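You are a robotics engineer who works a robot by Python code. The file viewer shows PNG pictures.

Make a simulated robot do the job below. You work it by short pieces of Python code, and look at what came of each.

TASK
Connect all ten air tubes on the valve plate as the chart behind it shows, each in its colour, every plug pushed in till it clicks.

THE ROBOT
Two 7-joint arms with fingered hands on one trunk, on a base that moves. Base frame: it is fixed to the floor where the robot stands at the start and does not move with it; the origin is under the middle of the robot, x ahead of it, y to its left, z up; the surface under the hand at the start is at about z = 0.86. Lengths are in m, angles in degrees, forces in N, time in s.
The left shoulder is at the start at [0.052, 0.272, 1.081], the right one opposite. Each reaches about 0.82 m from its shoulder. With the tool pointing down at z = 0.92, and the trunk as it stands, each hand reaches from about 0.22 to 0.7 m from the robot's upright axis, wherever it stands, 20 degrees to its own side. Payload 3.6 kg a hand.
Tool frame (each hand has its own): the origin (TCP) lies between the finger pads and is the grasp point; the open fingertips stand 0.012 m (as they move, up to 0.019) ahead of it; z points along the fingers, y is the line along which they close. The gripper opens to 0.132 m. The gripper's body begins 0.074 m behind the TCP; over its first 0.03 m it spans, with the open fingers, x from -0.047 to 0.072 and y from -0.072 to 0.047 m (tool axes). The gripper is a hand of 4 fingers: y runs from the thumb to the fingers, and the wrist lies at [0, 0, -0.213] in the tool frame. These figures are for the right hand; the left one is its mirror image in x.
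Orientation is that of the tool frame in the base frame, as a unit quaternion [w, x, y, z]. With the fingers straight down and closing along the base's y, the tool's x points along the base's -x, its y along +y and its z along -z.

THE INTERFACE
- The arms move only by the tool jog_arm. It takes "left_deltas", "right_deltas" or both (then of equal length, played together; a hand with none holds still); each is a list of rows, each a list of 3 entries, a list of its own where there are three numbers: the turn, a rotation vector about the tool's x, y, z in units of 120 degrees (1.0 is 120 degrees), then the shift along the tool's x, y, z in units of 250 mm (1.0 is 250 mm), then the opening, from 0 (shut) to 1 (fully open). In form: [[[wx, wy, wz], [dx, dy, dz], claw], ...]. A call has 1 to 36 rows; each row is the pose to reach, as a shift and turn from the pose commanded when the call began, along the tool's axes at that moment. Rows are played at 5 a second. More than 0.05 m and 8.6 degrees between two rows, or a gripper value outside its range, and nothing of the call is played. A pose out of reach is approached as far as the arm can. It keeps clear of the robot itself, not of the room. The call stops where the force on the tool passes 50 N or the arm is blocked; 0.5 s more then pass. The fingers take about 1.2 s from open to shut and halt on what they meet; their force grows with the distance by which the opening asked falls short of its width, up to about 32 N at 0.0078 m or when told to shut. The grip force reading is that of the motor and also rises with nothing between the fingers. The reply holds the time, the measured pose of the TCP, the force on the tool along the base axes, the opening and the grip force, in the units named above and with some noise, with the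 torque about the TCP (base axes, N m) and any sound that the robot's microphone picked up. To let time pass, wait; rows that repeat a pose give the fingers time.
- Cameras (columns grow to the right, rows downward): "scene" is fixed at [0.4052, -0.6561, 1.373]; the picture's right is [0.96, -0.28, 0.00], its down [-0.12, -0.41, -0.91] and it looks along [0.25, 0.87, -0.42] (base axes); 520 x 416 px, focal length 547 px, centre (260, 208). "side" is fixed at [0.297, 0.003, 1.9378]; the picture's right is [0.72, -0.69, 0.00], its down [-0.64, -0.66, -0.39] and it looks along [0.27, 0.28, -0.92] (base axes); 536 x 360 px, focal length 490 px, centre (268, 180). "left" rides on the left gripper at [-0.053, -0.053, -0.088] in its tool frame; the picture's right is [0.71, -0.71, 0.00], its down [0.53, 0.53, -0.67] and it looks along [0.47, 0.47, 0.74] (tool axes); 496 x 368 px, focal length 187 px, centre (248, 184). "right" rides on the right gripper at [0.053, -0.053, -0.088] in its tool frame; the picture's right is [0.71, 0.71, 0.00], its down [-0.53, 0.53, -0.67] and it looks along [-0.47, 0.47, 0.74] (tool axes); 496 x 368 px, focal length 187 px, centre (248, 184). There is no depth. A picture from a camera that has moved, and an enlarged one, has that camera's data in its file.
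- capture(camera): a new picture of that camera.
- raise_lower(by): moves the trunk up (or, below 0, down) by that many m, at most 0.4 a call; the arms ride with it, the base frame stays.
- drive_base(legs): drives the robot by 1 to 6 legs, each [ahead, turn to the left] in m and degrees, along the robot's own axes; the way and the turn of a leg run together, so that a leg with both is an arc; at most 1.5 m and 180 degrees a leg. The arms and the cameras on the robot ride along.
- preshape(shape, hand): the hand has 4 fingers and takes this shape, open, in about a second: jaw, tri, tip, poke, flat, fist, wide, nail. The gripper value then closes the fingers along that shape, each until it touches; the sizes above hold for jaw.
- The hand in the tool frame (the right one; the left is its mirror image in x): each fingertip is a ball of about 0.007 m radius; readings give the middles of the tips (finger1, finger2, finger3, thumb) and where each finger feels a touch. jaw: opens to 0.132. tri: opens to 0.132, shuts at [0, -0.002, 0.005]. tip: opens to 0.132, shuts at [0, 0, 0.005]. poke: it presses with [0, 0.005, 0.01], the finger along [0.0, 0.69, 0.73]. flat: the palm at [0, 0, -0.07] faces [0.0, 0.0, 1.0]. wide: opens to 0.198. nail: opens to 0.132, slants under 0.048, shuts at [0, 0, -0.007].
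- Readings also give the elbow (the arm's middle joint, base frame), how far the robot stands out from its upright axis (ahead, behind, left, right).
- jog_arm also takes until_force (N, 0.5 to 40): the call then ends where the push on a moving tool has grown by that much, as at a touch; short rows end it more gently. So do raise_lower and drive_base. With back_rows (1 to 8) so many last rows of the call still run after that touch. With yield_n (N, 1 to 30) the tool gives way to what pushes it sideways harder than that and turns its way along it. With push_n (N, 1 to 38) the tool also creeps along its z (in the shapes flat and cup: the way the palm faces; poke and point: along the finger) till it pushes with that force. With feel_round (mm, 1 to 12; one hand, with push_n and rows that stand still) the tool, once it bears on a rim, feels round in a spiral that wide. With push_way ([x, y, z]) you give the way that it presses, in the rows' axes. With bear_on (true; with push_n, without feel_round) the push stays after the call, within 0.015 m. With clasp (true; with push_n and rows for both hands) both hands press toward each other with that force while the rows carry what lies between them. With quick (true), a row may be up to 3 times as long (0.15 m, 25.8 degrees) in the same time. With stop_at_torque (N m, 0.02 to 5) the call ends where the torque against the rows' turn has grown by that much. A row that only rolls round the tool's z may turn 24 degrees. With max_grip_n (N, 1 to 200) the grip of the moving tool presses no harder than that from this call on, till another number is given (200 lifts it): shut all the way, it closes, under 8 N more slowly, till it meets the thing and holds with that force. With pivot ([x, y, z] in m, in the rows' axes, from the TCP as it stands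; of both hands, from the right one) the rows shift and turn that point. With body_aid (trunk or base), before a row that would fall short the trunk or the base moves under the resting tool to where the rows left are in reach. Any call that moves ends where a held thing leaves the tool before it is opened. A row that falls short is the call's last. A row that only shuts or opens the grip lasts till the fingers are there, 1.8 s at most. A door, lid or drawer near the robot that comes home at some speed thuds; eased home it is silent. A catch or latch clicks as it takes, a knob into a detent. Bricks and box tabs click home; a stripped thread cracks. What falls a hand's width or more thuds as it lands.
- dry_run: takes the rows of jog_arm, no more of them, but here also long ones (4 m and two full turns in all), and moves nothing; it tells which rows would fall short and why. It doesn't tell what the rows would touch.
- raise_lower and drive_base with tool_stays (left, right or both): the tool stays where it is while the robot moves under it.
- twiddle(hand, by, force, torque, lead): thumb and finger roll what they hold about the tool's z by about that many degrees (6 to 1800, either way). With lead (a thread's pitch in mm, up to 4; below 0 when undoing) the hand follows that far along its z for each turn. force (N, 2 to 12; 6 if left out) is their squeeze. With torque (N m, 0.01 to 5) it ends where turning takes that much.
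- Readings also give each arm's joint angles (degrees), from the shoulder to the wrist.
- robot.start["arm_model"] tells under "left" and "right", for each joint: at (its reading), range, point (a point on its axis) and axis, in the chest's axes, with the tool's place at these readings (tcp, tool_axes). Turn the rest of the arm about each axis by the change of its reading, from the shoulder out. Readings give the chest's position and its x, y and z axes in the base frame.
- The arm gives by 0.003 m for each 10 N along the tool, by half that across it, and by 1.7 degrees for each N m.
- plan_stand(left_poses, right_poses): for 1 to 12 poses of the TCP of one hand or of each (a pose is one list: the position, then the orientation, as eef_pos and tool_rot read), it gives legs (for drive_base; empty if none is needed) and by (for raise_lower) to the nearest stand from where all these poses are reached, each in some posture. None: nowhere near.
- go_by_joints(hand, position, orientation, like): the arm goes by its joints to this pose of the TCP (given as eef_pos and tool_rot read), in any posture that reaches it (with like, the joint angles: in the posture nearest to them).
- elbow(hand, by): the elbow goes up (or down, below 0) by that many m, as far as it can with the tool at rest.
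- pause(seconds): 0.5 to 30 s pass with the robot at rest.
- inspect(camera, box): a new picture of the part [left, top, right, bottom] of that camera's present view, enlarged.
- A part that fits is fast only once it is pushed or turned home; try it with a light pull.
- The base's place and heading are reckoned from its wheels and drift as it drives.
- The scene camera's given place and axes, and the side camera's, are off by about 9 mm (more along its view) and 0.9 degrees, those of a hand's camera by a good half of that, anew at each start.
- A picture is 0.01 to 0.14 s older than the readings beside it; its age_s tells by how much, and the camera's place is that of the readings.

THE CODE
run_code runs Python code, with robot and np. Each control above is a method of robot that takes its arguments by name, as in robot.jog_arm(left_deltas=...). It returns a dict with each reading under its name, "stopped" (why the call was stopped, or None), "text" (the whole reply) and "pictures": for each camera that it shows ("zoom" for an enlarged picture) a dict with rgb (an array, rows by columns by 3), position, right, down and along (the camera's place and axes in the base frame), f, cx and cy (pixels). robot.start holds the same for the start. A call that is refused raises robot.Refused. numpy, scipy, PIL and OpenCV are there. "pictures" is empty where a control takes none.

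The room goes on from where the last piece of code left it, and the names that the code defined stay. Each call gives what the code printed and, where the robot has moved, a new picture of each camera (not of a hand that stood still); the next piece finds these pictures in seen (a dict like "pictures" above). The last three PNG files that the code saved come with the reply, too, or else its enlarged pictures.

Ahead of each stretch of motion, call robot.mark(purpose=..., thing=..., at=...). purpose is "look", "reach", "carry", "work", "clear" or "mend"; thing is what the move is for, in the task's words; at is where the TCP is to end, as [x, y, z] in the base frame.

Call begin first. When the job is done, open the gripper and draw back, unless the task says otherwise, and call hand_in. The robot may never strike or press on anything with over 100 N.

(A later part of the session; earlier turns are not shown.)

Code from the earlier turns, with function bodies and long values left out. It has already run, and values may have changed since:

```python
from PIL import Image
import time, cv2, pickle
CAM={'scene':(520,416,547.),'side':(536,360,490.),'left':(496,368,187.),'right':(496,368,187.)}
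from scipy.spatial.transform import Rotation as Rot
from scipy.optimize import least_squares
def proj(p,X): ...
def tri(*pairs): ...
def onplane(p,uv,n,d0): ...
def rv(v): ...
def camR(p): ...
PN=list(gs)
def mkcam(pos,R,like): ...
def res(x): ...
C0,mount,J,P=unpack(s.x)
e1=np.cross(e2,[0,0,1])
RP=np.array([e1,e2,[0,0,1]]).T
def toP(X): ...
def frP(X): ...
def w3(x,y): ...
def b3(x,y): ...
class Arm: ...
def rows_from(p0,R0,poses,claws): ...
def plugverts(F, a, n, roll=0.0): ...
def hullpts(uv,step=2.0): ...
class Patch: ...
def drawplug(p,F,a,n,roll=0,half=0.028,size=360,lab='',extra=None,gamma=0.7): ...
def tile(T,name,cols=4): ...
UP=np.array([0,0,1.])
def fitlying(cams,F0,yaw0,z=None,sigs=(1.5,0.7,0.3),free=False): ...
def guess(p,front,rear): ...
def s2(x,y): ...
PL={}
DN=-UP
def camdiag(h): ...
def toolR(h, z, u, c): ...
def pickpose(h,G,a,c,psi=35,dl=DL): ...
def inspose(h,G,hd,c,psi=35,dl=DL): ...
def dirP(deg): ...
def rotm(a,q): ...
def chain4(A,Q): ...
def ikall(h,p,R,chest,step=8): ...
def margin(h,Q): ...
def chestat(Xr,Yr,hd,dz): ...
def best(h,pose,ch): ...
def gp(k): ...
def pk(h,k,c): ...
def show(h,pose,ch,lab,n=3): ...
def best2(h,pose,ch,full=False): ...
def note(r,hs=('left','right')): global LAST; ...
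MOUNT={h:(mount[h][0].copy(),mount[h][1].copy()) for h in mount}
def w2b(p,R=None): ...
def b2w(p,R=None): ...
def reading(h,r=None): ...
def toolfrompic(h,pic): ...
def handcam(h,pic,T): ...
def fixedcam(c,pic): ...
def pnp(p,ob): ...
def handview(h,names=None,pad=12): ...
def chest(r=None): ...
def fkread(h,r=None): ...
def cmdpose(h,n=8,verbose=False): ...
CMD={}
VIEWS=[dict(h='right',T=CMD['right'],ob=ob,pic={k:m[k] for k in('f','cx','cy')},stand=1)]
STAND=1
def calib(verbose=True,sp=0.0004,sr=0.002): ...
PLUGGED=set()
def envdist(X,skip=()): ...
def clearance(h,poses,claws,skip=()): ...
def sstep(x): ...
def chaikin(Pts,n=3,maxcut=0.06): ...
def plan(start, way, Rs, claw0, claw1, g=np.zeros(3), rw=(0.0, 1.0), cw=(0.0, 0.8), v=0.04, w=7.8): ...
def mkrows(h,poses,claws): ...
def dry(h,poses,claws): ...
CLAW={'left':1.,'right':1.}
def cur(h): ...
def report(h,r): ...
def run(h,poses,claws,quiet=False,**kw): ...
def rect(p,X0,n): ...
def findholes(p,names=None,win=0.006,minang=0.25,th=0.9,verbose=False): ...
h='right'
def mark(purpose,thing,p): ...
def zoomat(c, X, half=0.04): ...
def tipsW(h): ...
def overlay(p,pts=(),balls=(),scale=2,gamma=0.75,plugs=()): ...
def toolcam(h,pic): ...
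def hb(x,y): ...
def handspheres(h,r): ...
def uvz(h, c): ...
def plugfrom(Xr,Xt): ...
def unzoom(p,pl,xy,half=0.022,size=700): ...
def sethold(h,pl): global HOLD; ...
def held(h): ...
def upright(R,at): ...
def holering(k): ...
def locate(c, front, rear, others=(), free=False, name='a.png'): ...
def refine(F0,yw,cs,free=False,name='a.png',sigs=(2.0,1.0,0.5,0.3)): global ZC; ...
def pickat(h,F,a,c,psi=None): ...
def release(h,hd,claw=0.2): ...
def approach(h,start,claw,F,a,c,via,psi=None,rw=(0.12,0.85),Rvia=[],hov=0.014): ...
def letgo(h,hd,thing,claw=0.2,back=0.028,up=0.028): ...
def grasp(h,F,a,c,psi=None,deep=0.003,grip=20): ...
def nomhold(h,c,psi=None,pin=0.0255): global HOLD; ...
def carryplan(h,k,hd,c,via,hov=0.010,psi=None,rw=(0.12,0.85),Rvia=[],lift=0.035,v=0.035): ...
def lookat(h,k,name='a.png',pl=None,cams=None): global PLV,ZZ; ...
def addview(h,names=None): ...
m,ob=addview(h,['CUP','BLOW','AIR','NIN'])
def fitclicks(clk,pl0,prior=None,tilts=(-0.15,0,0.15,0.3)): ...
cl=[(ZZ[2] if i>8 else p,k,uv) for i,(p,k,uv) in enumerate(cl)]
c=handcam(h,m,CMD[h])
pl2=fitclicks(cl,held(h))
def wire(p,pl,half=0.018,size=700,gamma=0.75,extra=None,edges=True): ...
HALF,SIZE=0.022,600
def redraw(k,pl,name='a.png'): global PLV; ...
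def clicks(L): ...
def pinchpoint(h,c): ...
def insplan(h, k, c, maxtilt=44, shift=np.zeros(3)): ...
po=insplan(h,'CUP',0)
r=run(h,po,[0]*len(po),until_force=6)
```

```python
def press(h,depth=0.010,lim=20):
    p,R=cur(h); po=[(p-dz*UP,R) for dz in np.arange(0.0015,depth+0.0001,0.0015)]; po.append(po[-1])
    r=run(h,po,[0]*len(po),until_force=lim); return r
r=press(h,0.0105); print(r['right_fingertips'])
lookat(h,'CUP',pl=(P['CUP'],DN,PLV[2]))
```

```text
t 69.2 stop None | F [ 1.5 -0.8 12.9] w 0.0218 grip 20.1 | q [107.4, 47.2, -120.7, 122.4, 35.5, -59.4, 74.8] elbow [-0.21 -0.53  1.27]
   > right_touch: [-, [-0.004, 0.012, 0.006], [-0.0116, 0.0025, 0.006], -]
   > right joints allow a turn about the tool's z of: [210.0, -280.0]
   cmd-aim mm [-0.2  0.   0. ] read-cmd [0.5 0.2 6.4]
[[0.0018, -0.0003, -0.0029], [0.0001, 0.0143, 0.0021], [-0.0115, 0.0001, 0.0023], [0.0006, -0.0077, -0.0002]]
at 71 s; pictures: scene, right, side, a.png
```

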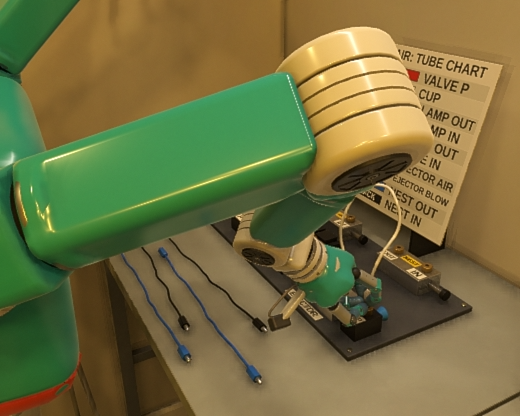

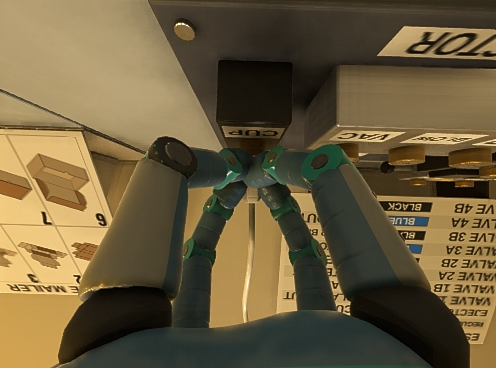

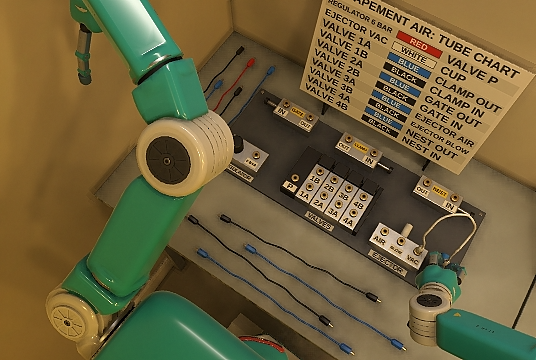

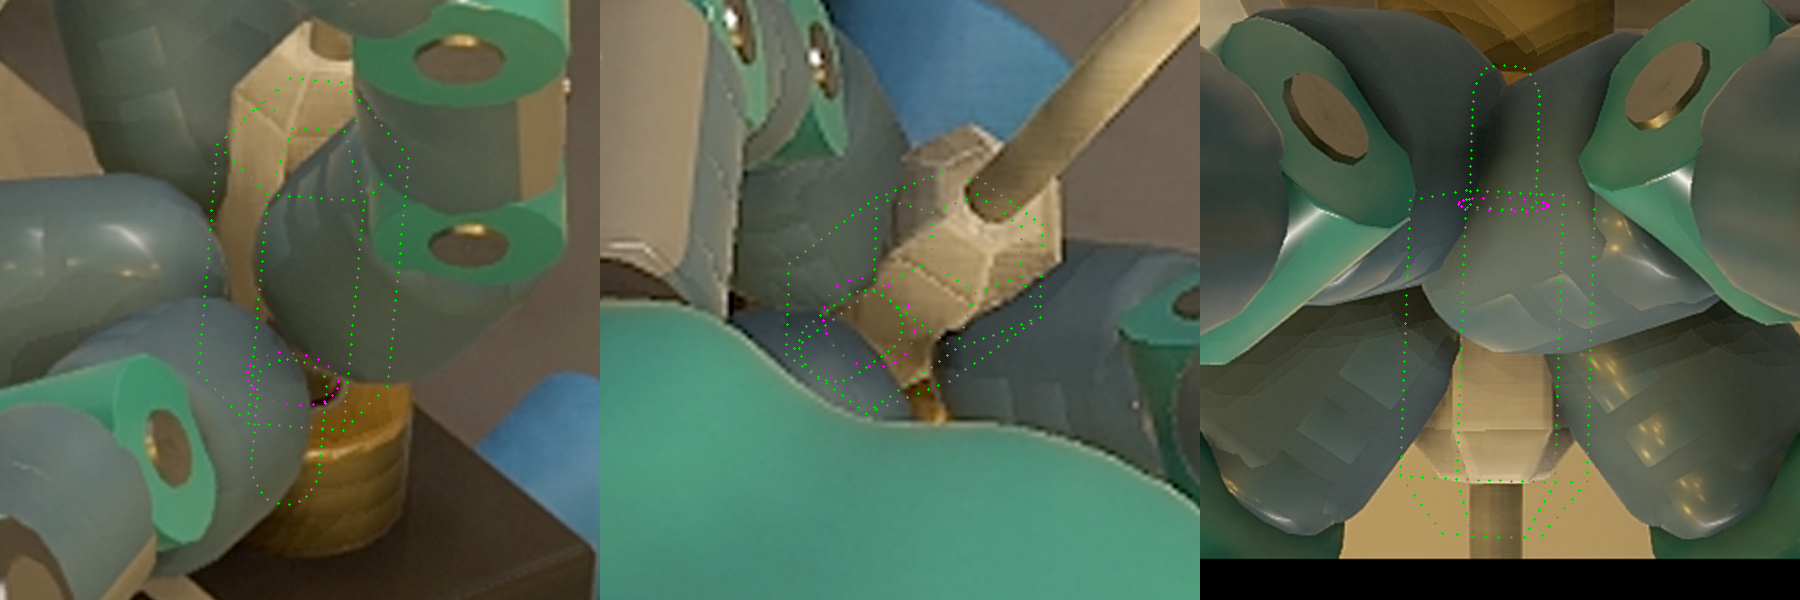

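```python
p,R=cur(h); po=[(p-0.0005*e1,R),(p-0.001*e1,R)]+[(p-0.001*e1-dz*UP,R) for dz in np.arange(0.001,0.0075,0.001)]; po.append(po[-1])
r=run(h,po,[0]*len(po),until_force=12,max_grip_n=200); print(r['right_fingertips'])
lookat(h,'CUP',pl=(P['CUP'],DN,PLV[2]))
```

```text
t 74.8 stop None | F [ 1.4 -2.2 17.1] w 0.0223 grip 31.7 | q [106.5, 46.9, -120.7, 122.3, 34.2, -60.2, 75.5] elbow [-0.21 -0.53  1.27]
   > right_touch: [-, [-0.0039, 0.0127, 0.0076], [-0.0108, 0.003, 0.007], -]
   > right joints allow a turn about the tool's z of: [210.0, -280.0]
   > heard: snap
   cmd-aim mm [-0.1  0.  -0.2] read-cmd [ 2.8 -0.2 10.1]
[[-0.0002, 0.0002, -0.0043], [0.0001, 0.0143, 0.0021], [-0.0115, 0.0001, 0.0023], [-0.0001, -0.0067, 0.0]]
at 76 s; pictures: scene, right, side, a.png
```

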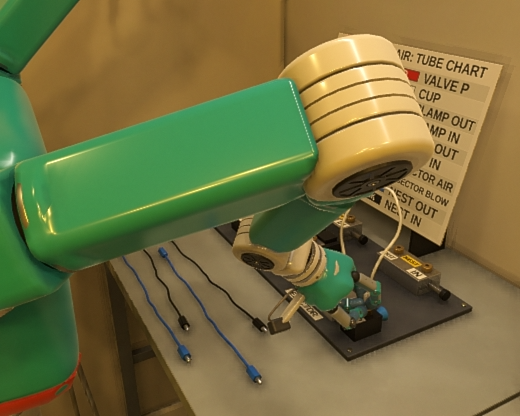

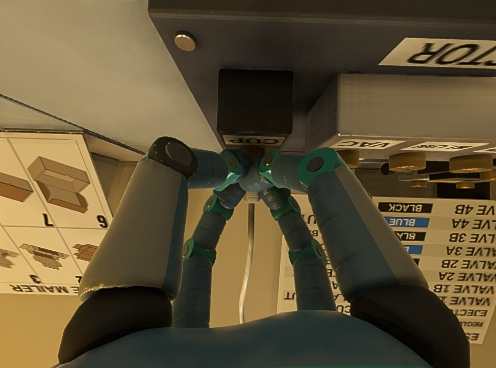

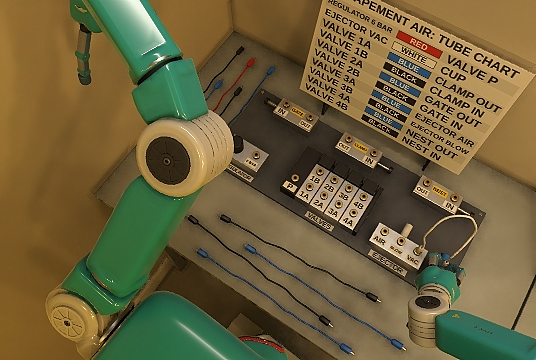

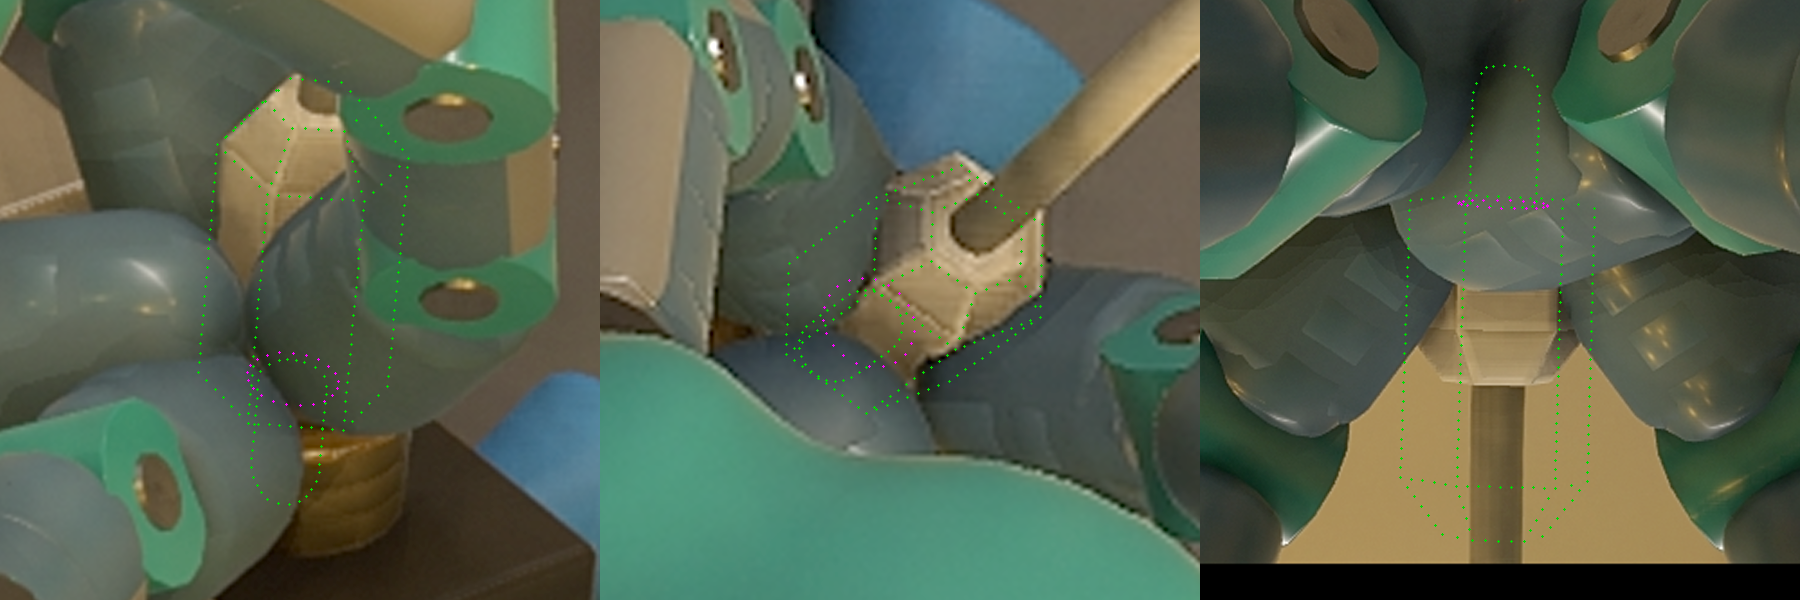

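```python
def tug(h,extra=0.002):
    p,R=cur(h); Fz=LAST[h+'_wrist_force'][2]; d=max(Fz,0)*0.00057+extra
    po=[(p+f*d*UP,R) for f in(0.35,0.7,0.92,1)]
    return run(h,po,[0]*4)
r=tug(h)
PLUGGED.add('CUP')
r=letgo(h,dirP(180),'white tube plug in CUP')
def seat(k,cams=('scene',),name='c.png'):
    T=[]
    for c in cams:
        z=zoomat(c,P[k]+0.008*UP,0.024 if c in('left','right') else 0.005); T.append(drawplug(z,P[k],DN,-e1,0,half=0.022,size=400,lab=k))
    tile(T,name,len(T))
seat('CUP',('scene','right'))
```

```text
t 79.5 stop None | F [ 4.4  0.5 -4.5] w 0.0219 grip 32.4 | q [107.3, 47.3, -120.5, 122.5, 36.5, -59.2, 74.1] elbow [-0.21 -0.53  1.27]
   > right_touch: [-, [-0.002, 0.0123, 0.007], [-0.0117, 0.0032, 0.0072], -]
   > right joints allow a turn about the tool's z of: [210.0, -280.0]
   cmd-aim mm [0.1 0.  0.3] read-cmd [ 0.5 -0.8 -1.1]
t 88.1 stop None | F [0.3 0.  0.5] w 0.0268 grip 0.0 | q [111.3, 50.9, -119.1, 130.1, 39.3, -62.7, 74.2] elbow [-0.22 -0.54  1.29]
   > right joints allow a turn about the tool's z of: [210.0, -280.0]
   cmd-aim mm [ 0.  -0.2 -0.3] read-cmd [1.  0.6 1.4]
at 88 s; pictures: scene, right, side, c.png
```

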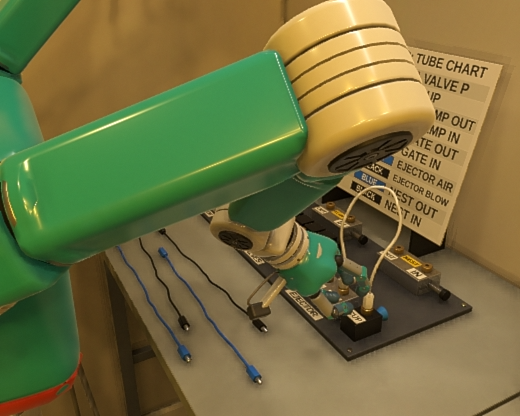

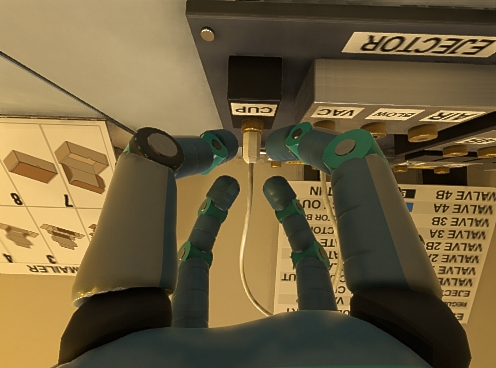

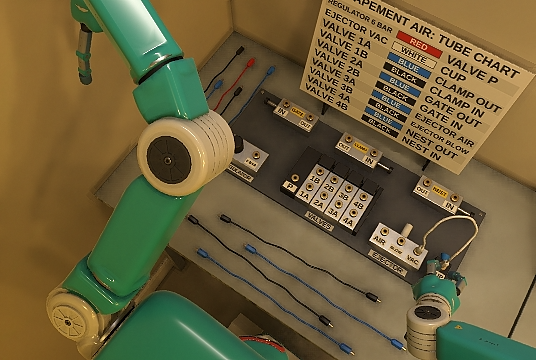

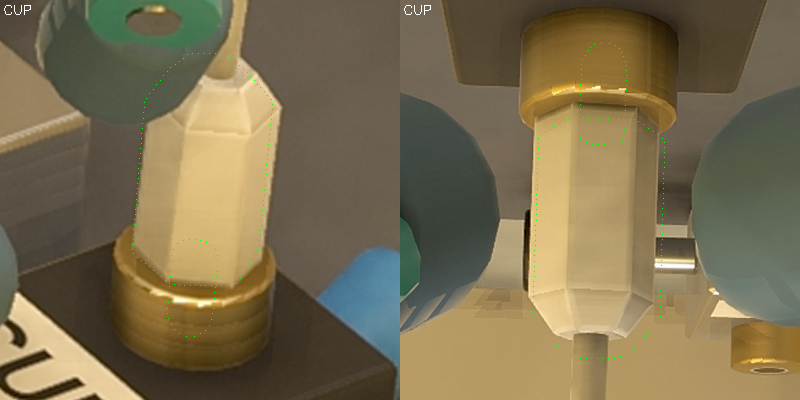

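```python
def plain(c):
    W,H,f=CAM[c]; like=dict(f=f,cx=W/2,cy=H/2); return fixedcam(c,like) if c in('scene','side') else handcam(c,like,CMD[c])
def dens(L,n=120):
    L=np.array(L,float); s=np.r_[0,np.cumsum(np.linalg.norm(np.diff(L,axis=0),axis=1))]; t=np.linspace(0,s[-1],n); return np.stack([np.interp(t,s,L[:,i]) for i in range(L.shape[1])],1)
def curve3(A,B):
    A=dens(A,30);B=dens(B,120); pa,pb=plain('scene'),plain('side'); T=[[tri((pa,a),(pb,b)) for b in B] for a in A]; E=np.array([[t[1] for t in row] for row in T])
    E=E+0.004*np.abs(np.linspace(0,1,30)[:,None]-np.linspace(0,1,120)[None]); D=E.copy(); 
    for i in range(1,30): D[i]+=np.minimum.accumulate(D[i-1])
    j=D[-1].argmin(); out=[T[-1][j][0]]
    for i in range(28,-1,-1): j=D[i][:j+1].argmin(); out.append(T[i][j][0])
    return np.array(out[::-1])
LOOPS={'white':curve3([(345,262),(341,240),(344,215),(355,194),(378,187),(397,200),(403,222),(392,245),(378,263),(371,290)],[(421,247),(428,232),(437,218),(452,212),(468,214),(476,225),(473,238),(460,252),(447,260),(444,258)])}
print(toP(LOOPS['white'])[::2].round(3))
def loopclear(h,poses,claws):
    out=[]
    for nm,L in LOOPS.items():
        Ld=dens(L,80); b=(9,)
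        for i,((p,R),c) in enumerate(zip(poses,claws)):
            S,names=handspheres(h,0.007+0.066*max(c,0.05)); d=np.linalg.norm((p+S[:,:3]@R.T)[:,None]-Ld[None],axis=2).min(1)-S[:,3]
            if d.min()<b[0]: b=(d.min(),names[d.argmin()],i)
        if b[0]<0.02: out.append('%s loop %.0f %s@%d'%(nm,b[0]*1000,b[1],b[2]))
    return ', '.join(out) or 'loops clear'
for k in('NIN','NOUT'):
  for hd in(110,130,150,180,210,230,250):
    pp=inspose(h,P[k]+0.014*UP,dirP(hd),0,45,0.0097); print(k,hd,clearance(h,[pp],[0]),'|',loopclear(h,[pp],[0]),'|',best2(h,w2b(*pp),chest(),True))
```

```text
[[ 0.003 -0.268  0.951]
 [-0.002 -0.265  0.976]
 [-0.002 -0.262  1.   ]
 [ 0.002 -0.259  1.022]
 [ 0.012 -0.258  1.041]
 [ 0.024 -0.261  1.057]
 [ 0.04  -0.274  1.065]
 [ 0.049 -0.29   1.064]
 [ 0.051 -0.313  1.058]
 [ 0.047 -0.328  1.043]
 [ 0.04  -0.334  1.026]
 [ 0.03  -0.335  1.008]
 [ 0.017 -0.334  0.992]
 [ 0.009 -0.331  0.973]
 [ 0.007 -0.329  0.948]]
NIN 110 tip -1 NIN@0, pip 4 NOUT@0, dip 4 block@0, mid 8 block@0 | loops clear | (-1, None, None)
NIN 130 tip -1 NIN@0, dip 4 block@0, pip 4 NOUT@0, mid 8 block@0 | loops clear | (26, array([ 92,   4, -94,  33,  60, -81,  57]), array([-0.18, -0.33,  1.14]))
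NIN 150 tip -1 NIN@0, dip 4 block@0, mid 8 block@0, pip 12 block@0, cam 17 block@0 | white loop 1 wrist@0 | (42, array([  97,   19, -104,   63,   61,  -69,   59]), array([-0.17, -0.4 ,  1.18]))
NIN 180 tip -1 NIN@0, dip 4 block@0, mid 9 block@0, cam 9 VAC@0, pip 18 block@0 | white loop -14 wrist@0 | (57, array([ 82,  36, -84,  80,  44, -58,  31]), array([-0.18, -0.51,  1.14]))
NIN 210 tip -1 NIN@0, dip 4 block@0, mid 11 block@0, cam 15 block@0, pip 19 block@0 | white loop -19 body@0 | (65, array([ 74,  43, -74,  78,  66, -39, -19]), array([-0.2 , -0.55,  1.12]))
NIN 230 tip -1 NIN@0, dip 4 block@0, mid 10 block@0, pip 17 block@0 | loops clear | (62, array([ 70,  40, -64,  65,  95, -44, -68]), array([-0.2 , -0.54,  1.1 ]))
NIN 250 tip -1 NIN@0, dip 4 block@0, mid 11 block@0, pip 17 block@0 | loops clear | (36, array([  75,   31,  -64,   39,  119,  -60, -110]), array([-0.18, -0.49,  1.1 ]))
NOUT 110 tip -1 NOUT@0, dip 4 block@0, cam 10 block@0, mid 10 block@0, pip 20 chart@0 | loops clear | (-1, None, None)
NOUT 130 tip -1 NOUT@0, dip 4 block@0, cam 8 block@0, mid 10 block@0 | loops clear | (-1, None, None)
NOUT 150 tip -1 NOUT@0, dip 4 block@0, mid 11 block@0, cam 16 block@0 | loops clear | (30, array([ 93,   7, -94,  49,  56, -74,  53]), array([-0.17, -0.34,  1.15]))
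NOUT 180 tip -1 NOUT@0, dip 4 block@0, mid 9 block@0, cam 15 block@0, pip 19 block@0 | white loop -4 wrist@0 | (48, array([ 91,  25, -94,  73,  50, -56,  39]), array([-0.17, -0.44,  1.16]))
NOUT 210 tip -1 NOUT@0, dip 4 block@0, mid 8 block@0, pip 12 block@0 | white loop -24 wrist@0 | (57, array([ 82,  35, -84,  74,  64, -37,  -7]), array([-0.18, -0.5 ,  1.14]))
NOUT 230 tip -1 NOUT@0, dip 4 block@0, pip 4 NIN@0, mid 8 block@0 | white loop -30 wrist@0 | (57, array([ 82,  35, -84,  63, 104, -32, -61]), array([-0.18, -0.5 ,  1.14]))
NOUT 250 tip -1 NOUT@0, pip 4 NIN@0, dip 4 block@0, mid 8 block@0 | white loop 18 wrist@0 | (36, array([  80,   26,  -74,   38,  126,  -54, -107]), array([-0.17, -0.46,  1.12]))
at 88 s; pictures: none, as the robot has not moved
```

```python
def reach(h,F,a,c,via,thing,psi=None,go=True,**kw):
    poses,claws=approach(h,cur(h),CLAW[h],F,a,c,via,psi,**kw); d=dry(h,poses,claws)
    print(len(poses),clearance(h,poses,claws),'|',loopclear(h,poses,claws),'|',d)
    if not go or 'every row' not in d: return None
    mark('reach',thing,pickat(h,F,a,c,psi)[0]); return run(h,poses,claws)
def check(h,F,a,name='a.png'):
    F2,a2=refine(F,np.arctan2(a[1],a[0]),(h,),sigs=(1.2,0.6,0.3),name=name); print('   moved mm',((F2-F)@RP*1000).round(1),'deg',np.degrees(np.cross(a,a2)[2]).round(1)); return F2,a2
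F,a=refine(PL['F4l'][0],np.arctan2(PL['F4l'][1][1],PL['F4l'][1][0]),('scene','side'),sigs=(0.8,0.3),name='b.png')
r=reach(h,F,a,0,[frP([-0.09,-0.29,0.965]),frP([-0.15,0.0,0.96])],'black tube, first plug',rw=(0.1,0.85))
F,a=check(h,F,a)
```

```text
front [-0.1588  0.1369  0.8662] yaw 94.6 pitch 0.0 roll 0.0 score 0.388
24 tip 14 table@23, dip 14 table@23, mid 19 table@23 | loops clear | every row is in reach
t 93.3 stop None | F [ 0.6 -0.2 -0.3] w 0.0309 grip 0.2 | q [83.8, -0.9, -83.6, 73.7, 90.0, -29.7, 122.2] elbow [-0.19 -0.31  1.1 ]
   > right joints allow a turn about the tool's z of: [50.0, -290.0]
   cmd-aim mm [-0.1  0.   0.1] read-cmd [-1.2 -1.   0.5]
front [-0.1581  0.1367  0.8662] yaw 95.2 pitch 0.0 roll 0.0 score 0.341
   moved mm [ 0.8 -0.2  0. ] deg 0.6
at 93 s; pictures: scene, right, side, b.png, a.png
```

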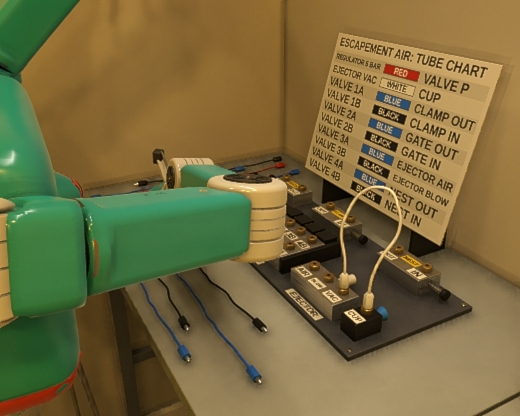

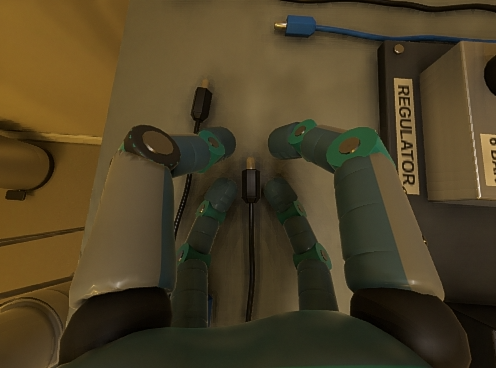

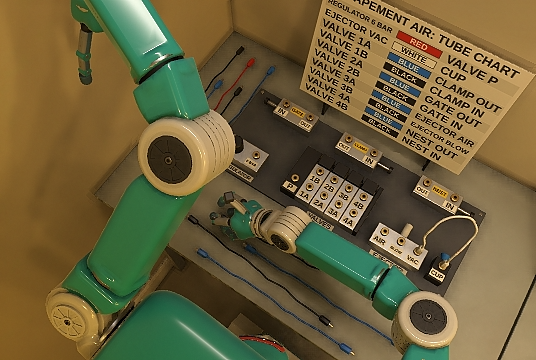

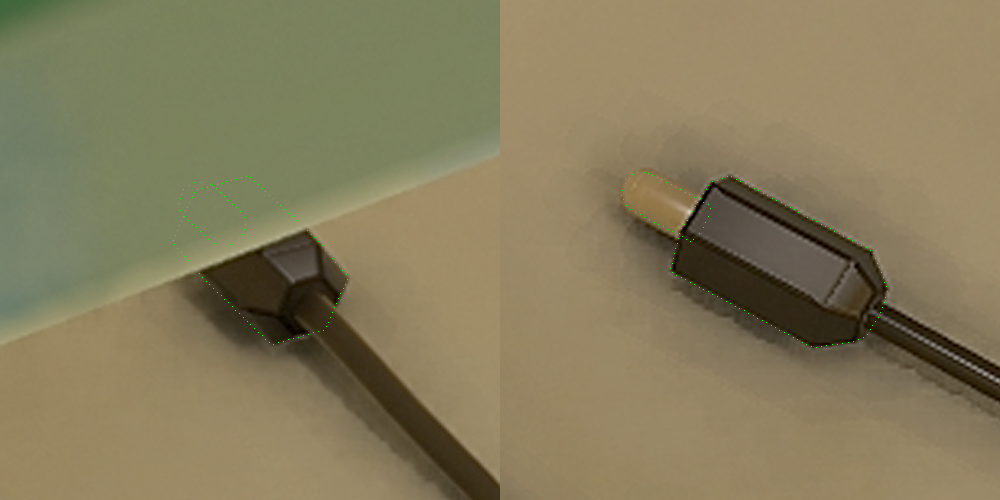

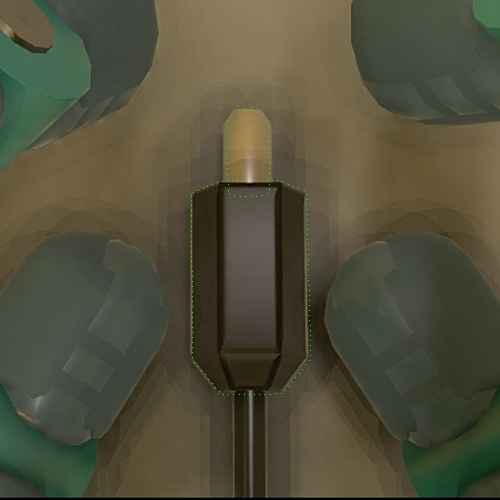

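```python
r=grasp(h,F,a,0,deep=0.002)
z=zoomat('right',F,0.03); Image.fromarray(overlay(z,balls=tipsW(h),scale=1)).save('b.png')
```

```text
t 110.3 stop None | F [-1.4  0.6  2.5] w 0.0232 grip 19.6 | q [81.2, -2.1, -83.6, 70.9, 91.4, -29.8, 117.4] elbow [-0.19 -0.31  1.08]
   > left_mean force: [0.18, -0.11, -0.16]
   > right_mean force: [-0.5, 0.3, 2.13]
   > right_touch: [-, [-0.0026, 0.0137, 0.007], [-0.0109, 0.0045, 0.0069], -]
   > right joints allow a turn about the tool's z of: [60.0, -290.0]
   cmd-aim mm [ 0.1 -0.1  0. ] read-cmd [ 0.2 -1.4  1.4]
   tips [[0.0023, -0.0002, -0.0031], [0.0005, 0.0143, 0.0029], [-0.0119, 0.0004, 0.0023], [0.0003, -0.0078, 0.0007]]
at 111 s; pictures: scene, right, side, b.png
```

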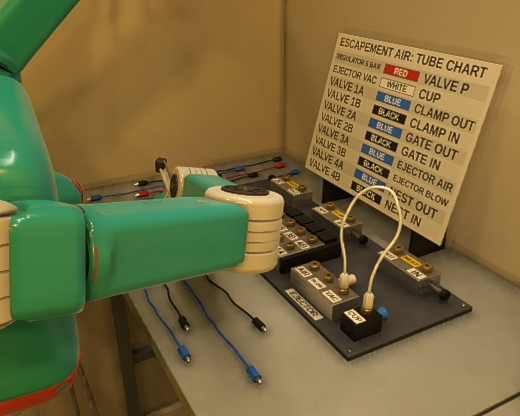

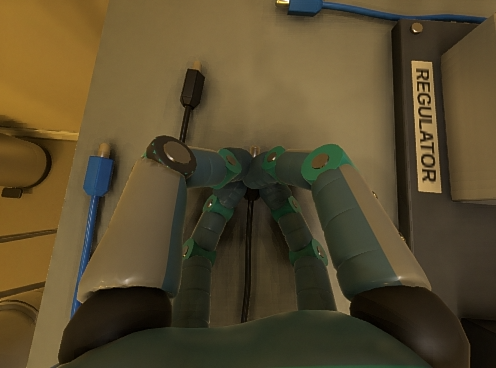

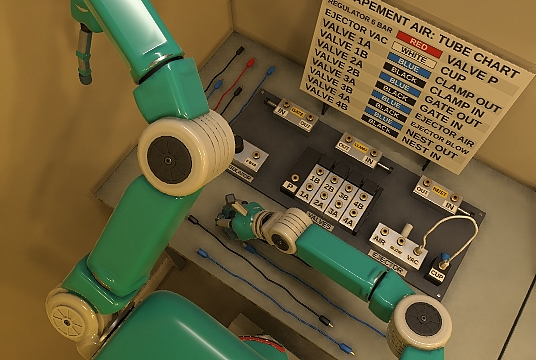

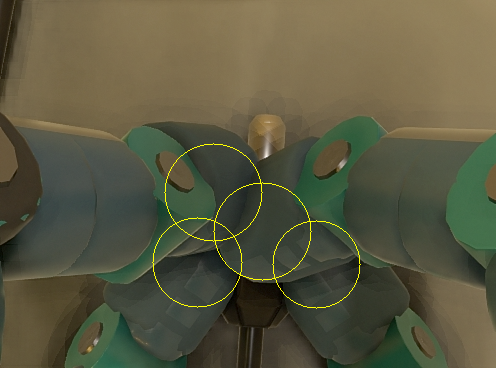

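```python
tc=toolcam('right',dict(f=187.,cx=248.,cy=184.)); tcz=toolcam('right',z)
for nm,cam_,uv,n,d in[('thPIP',tc,(173,154),[1,0,0],0.0085),('f1PIP',tc,(319,160),[0,-1,0],0.0078),('thDIP',tcz,(175,171),[1,0,0],0.007),('f1DIP',tcz,(333,159),[0,-1,0],0.007),('f3DIP',tcz,(91,338),[0,-1,0],0.007),('f2DIP',tcz,(427,337),[1,0,0],0.007),('f3PIP',tc,(196,246),[0,-1,0],0.0078),('f2PIP',tc,(302,245),[1,0,0],0.0078)]:
    print(nm,onplane(cam_,uv,n,d).round(4))
HOLD0={('right',0):HOLD}
def handspheres(h,r):
    S=[];names=[]; k=[0.0105,0.0222,0.073]; shut=r<0.011
    pip=(np.interp(r,k,[0.043,0.046,0.059]),np.interp(r,k,[-0.032,-0.033,-0.039])); dip=(np.interp(r,k,[0.022,0.0355,0.069]),np.interp(r,k,[-0.008,-0.0063,-0.012]))
    for d in([1,0],[0,1],[-1,0],[0,-1]):
        for nm,rad,z,rr in[('tip',0.007 if shut else r,0.0 if shut else 0.005,0.007),('dip',dip[0],dip[1],0.007),('mid',(dip[0]+pip[0])/2,(dip[1]+pip[1])/2,0.008),('pip',pip[0],pip[1],0.009),('prox',(pip[0]+0.033)/2,-0.053,0.009),('palm',0.034,-0.084,0.014)]:
            S.append([d[0]*rad,d[1]*rad,z,rr]);names.append(nm)
    S+=[[0,0,-0.10,0.033],[0,0,-0.15,0.035],[0,0,-0.213,0.055]];names+=['body','body','wrist']
    c=MOUNT[h][0]-0.008*MOUNT[h][1][:,2]; S+=[[*c,0.018],[c[0]*0.6,c[1]*0.6,-0.105,0.012]];names+=['cam','cam']
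    return np.array(S),names
def insR(h,k,hd,c,tilt=44): return inspose(h,P[k],hd,c,tilt)[1]
def endclear(h,k,hd,c,tilt=44):
    R1=insR(h,k,hd,c,tilt); gp_,_=pinchpoint(h,c); pp=(P[k]+0.012*UP-R1@gp_,R1)
    print(k,'seated:',clearance(h,[pp],[0],skip=(k,)),'|',loopclear(h,[pp],[0]),'|',best2(h,w2b(*pp),chest(),True))
def carryplan(h,k,hd,c,via,hov=0.007,tilt=44,rw=(0.12,0.85),Rvia=[],lift=0.04,v=0.035,last=0.03):
    R1=insR(h,k,hd,c,tilt); p,R=cur(h); t0=p+R@HOLD[0]
    return plan(cur(h),([t0+lift*UP] if lift else [])+list(via)+([P[k]+(hov+last)*UP] if last else [])+[P[k]+hov*UP],list(Rvia)+[R1],0,0,g=HOLD[0],rw=rw,v=v)
def carry(h,k,hd,c,via,thing,go=True,**kw):
    poses,claws=carryplan(h,k,hd,c,via,**kw); d=dry(h,poses,claws)
    print(len(poses),clearance(h,poses[2:],claws[2:]),'|',loopclear(h,poses,claws),'|',d)
    if not go or 'every row' not in d: return None
    mark('carry',thing,poses[-1][0]); r=run(h,poses,claws); print('   tips',r[h+'_fingertips']); lookat(h,k); return r
for hd in(170,180,190,200): endclear(h,'1B',dirP(hd),0)
r=carry(h,'1B',dirP(180),0,[frP([-0.06,0.06,0.95])],'black tube, first plug to VALVE 1B',go=False)
```

```text
thPIP [ 0.0085 -0.0423 -0.0348]
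f1PIP [ 0.0373 -0.0078 -0.0322]
thDIP [ 0.007  -0.0199 -0.0133]
f1DIP [ 0.0199 -0.007  -0.0109]
f3DIP [-0.0267 -0.007  -0.0087]
f2DIP [ 0.007   0.032  -0.0054]
f3PIP [-0.0299 -0.0078 -0.0346]
f2PIP [ 0.0078  0.0246 -0.0366]
1B seated: mid 0 P@0, pip 1 P@0, tip 2 1B@0, dip 4 1A@0, prox 20 P@0 | loops clear | (8, array([100, -15, -94,  45,  59, -73,  52]), array([-0.22, -0.23,  1.15]))
1B seated: mid 1 2A@0, pip 2 2A@0, tip 2 1B@0, dip 5 block@0 | loops clear | (15, array([100,  -7, -94,  57,  56, -68,  50]), array([-0.2 , -0.26,  1.16]))
1B seated: mid -1 2A@0, pip 1 2A@0, tip 2 1B@0, dip 3 1A@0, prox 20 2A@0 | loops clear | (21, array([ 99,  -1, -94,  65,  53, -62,  45]), array([-0.19, -0.29,  1.16]))
1B seated: mid -1 1A@0, dip 0 1A@0, pip 2 2A@0, tip 2 1B@0, prox 19 2A@0 | loops clear | (26, array([ 97,   4, -94,  71,  52, -55,  39]), array([-0.18, -0.32,  1.17]))
21 tip 16 1B@18, mid 18 2A@18, pip 19 2A@18 | loops clear | right hand would fall short: row 8, 9, 10, 11, 12, 13, 14, 15, 16, 17, 18, 19, 20, 21 (row 8: the arm would meet the robot's body; short by 0.005 m and 3.0 degrees; the last pose is in reach with the trunk moved by -0.35 m; with body_aid the robot looks for a place from which the rows are in reach)
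at 113 s; pictures: scene, side
```

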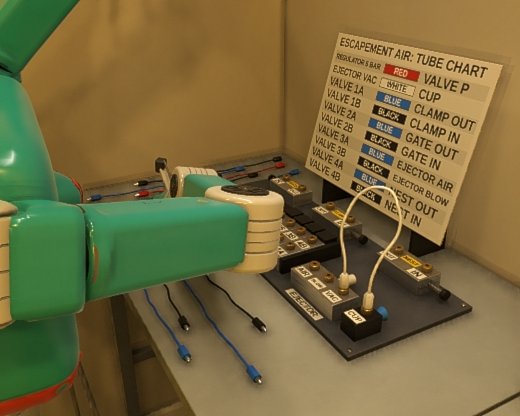

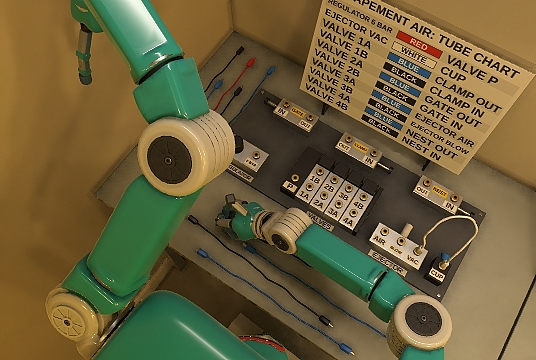

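```python
for hd in(195,205,215):
    endclear(h,'1B',dirP(hd),0,42)
    for via,rw in(([frP([-0.09,0.02,0.95])],(0.25,0.9)),([frP([-0.11,0.0,0.95])],(0.35,0.95))):
        carry(h,'1B',dirP(hd),0,via,'',go=False,tilt=42,rw=rw)
```

```text
1B seated: mid 0 1A@0, dip 2 1A@0, tip 3 1B@0, pip 3 2A@0 | loops clear | (23, array([ 99,   1, -94,  67,  56, -58,  40]), array([-0.18, -0.3 ,  1.17]))
23 tip 16 1B@20, mid 18 1A@20, dip 18 1A@20 | loops clear | every row is in reach
23 tip 16 1B@20, mid 18 1A@20, dip 18 1A@20 | loops clear | every row is in reach
1B seated: dip -0 1A@0, mid -0 1A@0, tip 3 1B@0, pip 6 2A@0 | loops clear | (28, array([ 98,   5, -94,  71,  56, -51,  32]), array([-0.18, -0.33,  1.17]))
23 tip 16 1B@20, dip 17 1A@20, mid 18 1A@20 | loops clear | every row is in reach
24 tip 16 1B@21, dip 17 1A@21, mid 18 1A@21 | loops clear | every row is in reach
1B seated: mid -0 1A@0, dip 1 1A@0, tip 3 1B@0, pip 7 1A@0 | loops clear | (32, array([ 96,   9, -94,  73,  59, -44,  20]), array([-0.17, -0.35,  1.17]))
24 dip 16 2B@21, tip 16 1B@21, mid 18 1A@21 | loops clear | every row is in reach
25 dip 16 2B@22, tip 16 1B@22, mid 18 1A@22 | loops clear | every row is in reach
at 117 s; pictures: scene, side
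```

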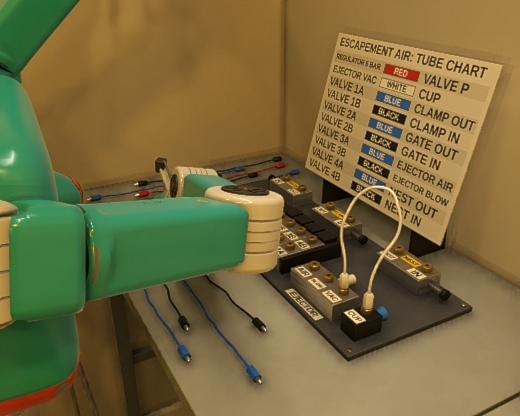

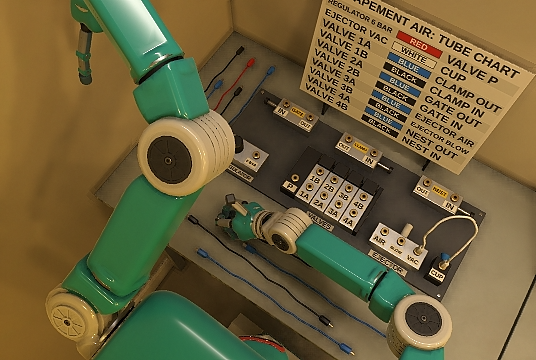

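```python
r=carry(h,'1B',dirP(195),0,[frP([-0.09,0.02,0.95])],'black tube, first plug to VALVE 1B',tilt=42,rw=(0.25,0.9))
```

```text
23 tip 16 1B@20, mid 18 1A@20, dip 18 1A@20 | loops clear | every row is in reach
t 123.6 stop None | F [-0.1  0.2 -0.4] w 0.0227 grip 19.9 | q [103.6, 2.2, -96.4, 67.7, 61.5, -56.7, 40.2] elbow [-0.18 -0.3   1.2 ]
   > right_touch: [-, [-0.0026, 0.0127, 0.0061], [-0.0097, 0.0038, 0.0071], -]
   > right joints allow a turn about the tool's z of: [160.0, 0.0]
   cmd-aim mm [-0.1 -0.  -0. ] read-cmd [-1.  -1.7 -0.2]
   tips [[0.0023, -0.0002, -0.0031], [0.0005, 0.0143, 0.0029], [-0.0119, 0.0004, 0.0023], [0.0003, -0.0078, 0.0007]]
at 125 s; pictures: scene, right, side, a.png
```

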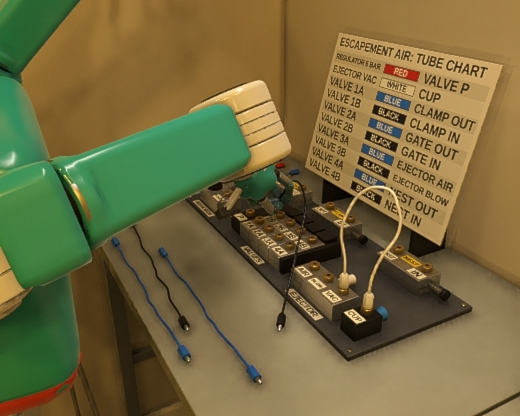

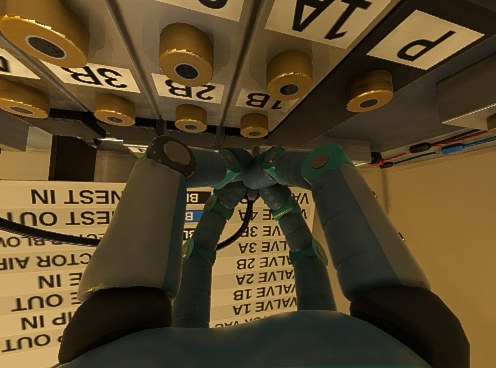

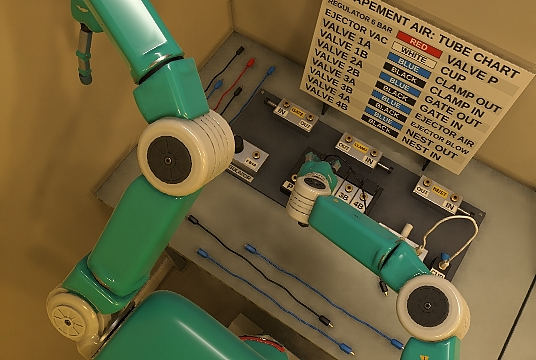

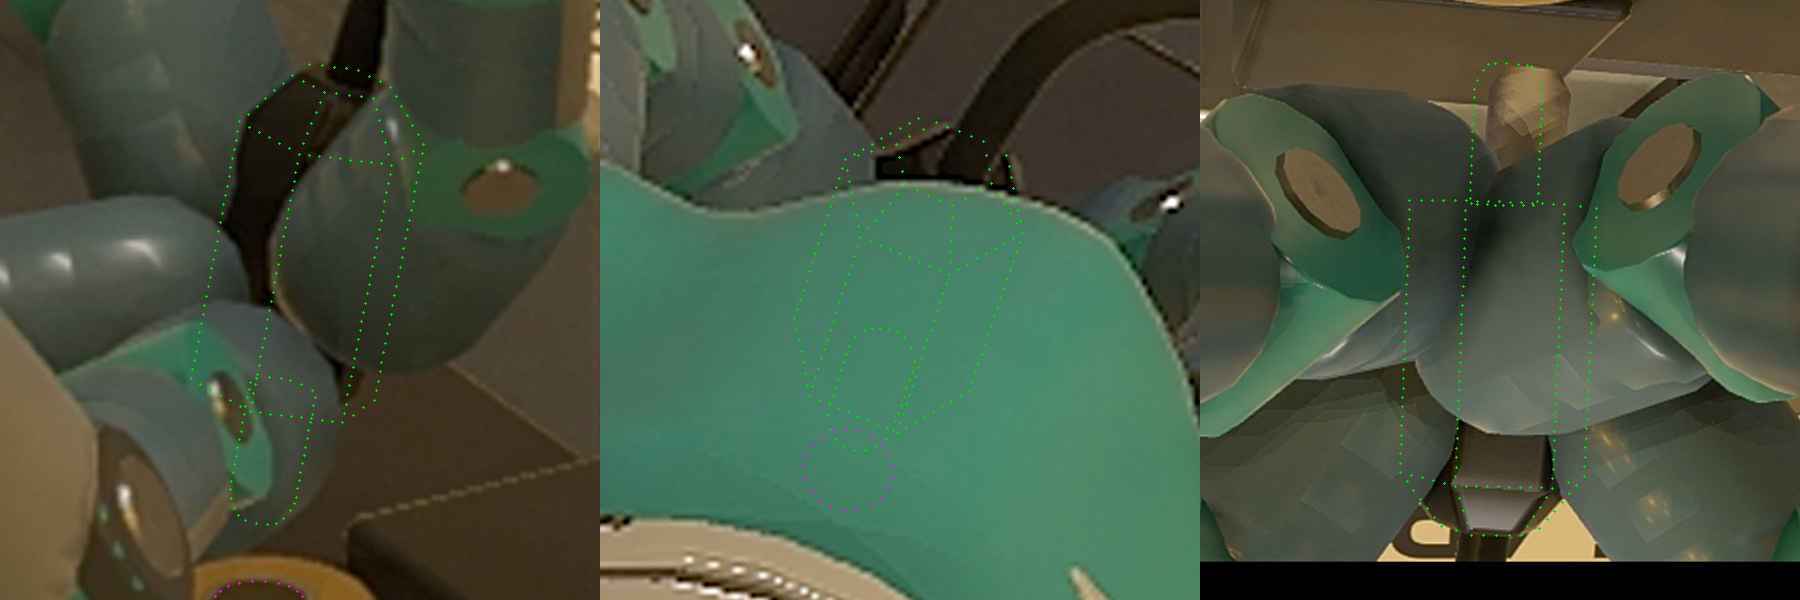

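```python
def fitclicks(clk,pl0,sp=0.0015,sr=0.06):
    F0,a0,n0=pl0[:3]; G0=F0-0.014*a0
    def pose(x): Rr=rv(x[3:6]); return G0+x[:3]+0.014*Rr@a0,Rr@a0,Rr@n0
    def f(x):
        F,a,n=pose(x); b,pin=plugverts(F,a,n); r=[]
        for p,kind,uv in clk:
            sc=((F-p['position'])@p['along'])/p['f']/0.0003
            if kind in('sil','pinsil'):
                hh=cv2.convexHull(proj(p,b if kind=='sil' else pin).astype(np.float32),returnPoints=False)[:,0]; U=proj(p,b if kind=='sil' else pin)[hh]; E=np.roll(U,-1,0)-U
                N=np.c_[E[:,1],-E[:,0]]; N/=np.linalg.norm(N,axis=1)[:,None]+1e-9; N*=np.sign(((U-U.mean(0))*N).sum(1))[:,None]; r.append(((uv-U)*N).sum(1).max()*sc); continue
            X={'front':b[:6],'sh':b[6:12],'rear':b[12:],'tip':[F+0.0092*a],'rearc':[F-0.0245*a],'frontc':[F]}[kind]
            d=proj(p,np.array(X))-uv; d=d[np.linalg.norm(d,axis=1).argmin()]; r+=list(d*sc)
        return np.r_[r,x[:3]/sp,np.cross(a,a0)/sr,(x[3:]@a0)/0.3]
    best=min((least_squares(f,np.r_[np.zeros(3),a0*ro],x_scale=[.001]*3+[.05]*3,loss='soft_l1',f_scale=2,diff_step=None) for ro in(-0.25,0,0.25)),key=lambda s:s.cost)
    J=best.jac; Cv=np.linalg.pinv(J.T@J); F,a,n=pose(best.x)
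    Jt=np.c_[np.eye(3),-np.array([[0,-a[2],a[1]],[a[2],0,-a[0]],[-a[1],a[0],0]])*0.024]
    print('res',(best.fun[:-7]*0.3).round(1),'tip sd mm',(np.sqrt(np.diag(RP.T@Jt@Cv@Jt.T@RP))*1000).round(1))
    return F,a,n
def fixhand(h,near=0.17):
    # pose of the hand camera from the free ports it sees
    c0=plain(h); names=[k for k in PN if k not in PLUGGED and np.linalg.norm(P[k]-c0['position'])<near]
    if not names: return c0
    m=handview(h,names); c=handcam(h,m,CMD[h]); ob=findholes(c,names,minang=0.10,th=0.8,win=0.0035)
    if not ob: print('no ports'); return c0
    ks=list(ob); X=np.array([P[k] for k in ks]); U=np.array([ob[k] for k in ks]); R0=camR(c); f=lambda x:mkcam(c['position']+x[:3],rv(x[3:])@R0,c)
    s=least_squares(lambda x:np.r_[(proj(f(x),X)-U).ravel()/1.2,x[:3]/0.001,x[3:]/0.003],np.zeros(6),x_scale=0.001,loss='soft_l1')
    print('ports',ks,'shift',(s.x[:3]@RP*1000).round(1),(s.x[3:]@RP*1000).round(1),'res px',(np.abs(s.fun[:-6]).max()*1.2).round(1))
    if len(ob)>=4: VIEWS.append(dict(h=h,T=CMD[h],ob=ob,pic={k:m[k] for k in('f','cx','cy')},stand=STAND))
    return f(s.x)
def measure(h,k,L,fix=True):
    cl=clicks(L)
    if fix:
        c=fixhand(h); old=ZZ[-1]; ZZ[-1]=mkcam(c['position'],camR(c),old); cl=[(ZZ[-1] if p is old else p,kk,uv) for p,kk,uv in cl]
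    pl=fitclicks(cl,held(h)); print('tip - port mm',((pl[0]+0.01*pl[1]-P[k])@RP*1000).round(1),'axis',(pl[1]@RP).round(3)); redraw(k,pl); return pl
pl2=measure(h,'1B',[('tip',(1531,77)),('sh',(1452,486)),('sh',(1549,490)),('rear',(1462,529)),('rear',(1522,533)),('rearc',(351,80)),('sh',(246,122)),('sil',(362,372)),('sil',(224,222)),('rearc',(962,168))])
```

```text
ports ['P', '1A', '2A', '3A', '1B', '2B', '3B', '4B'] shift [-1.5 -0.6  1.6] [ 0.2  6.  -2.3] res px 1.8
res [-0.1  0.1 -0.1 -0.4 -0.2 -0.1 -0.1  0.   0.2 -0.5  0.  -0.3 -0.1 -0.6
 -0.3 -0.7  0.1  0. ] tip sd mm [0.7 0.4 0.2]
tip - port mm [-1.7  0.9  7.9] axis [-0.248  0.058 -0.967]
at 131 s; pictures: a.png
```

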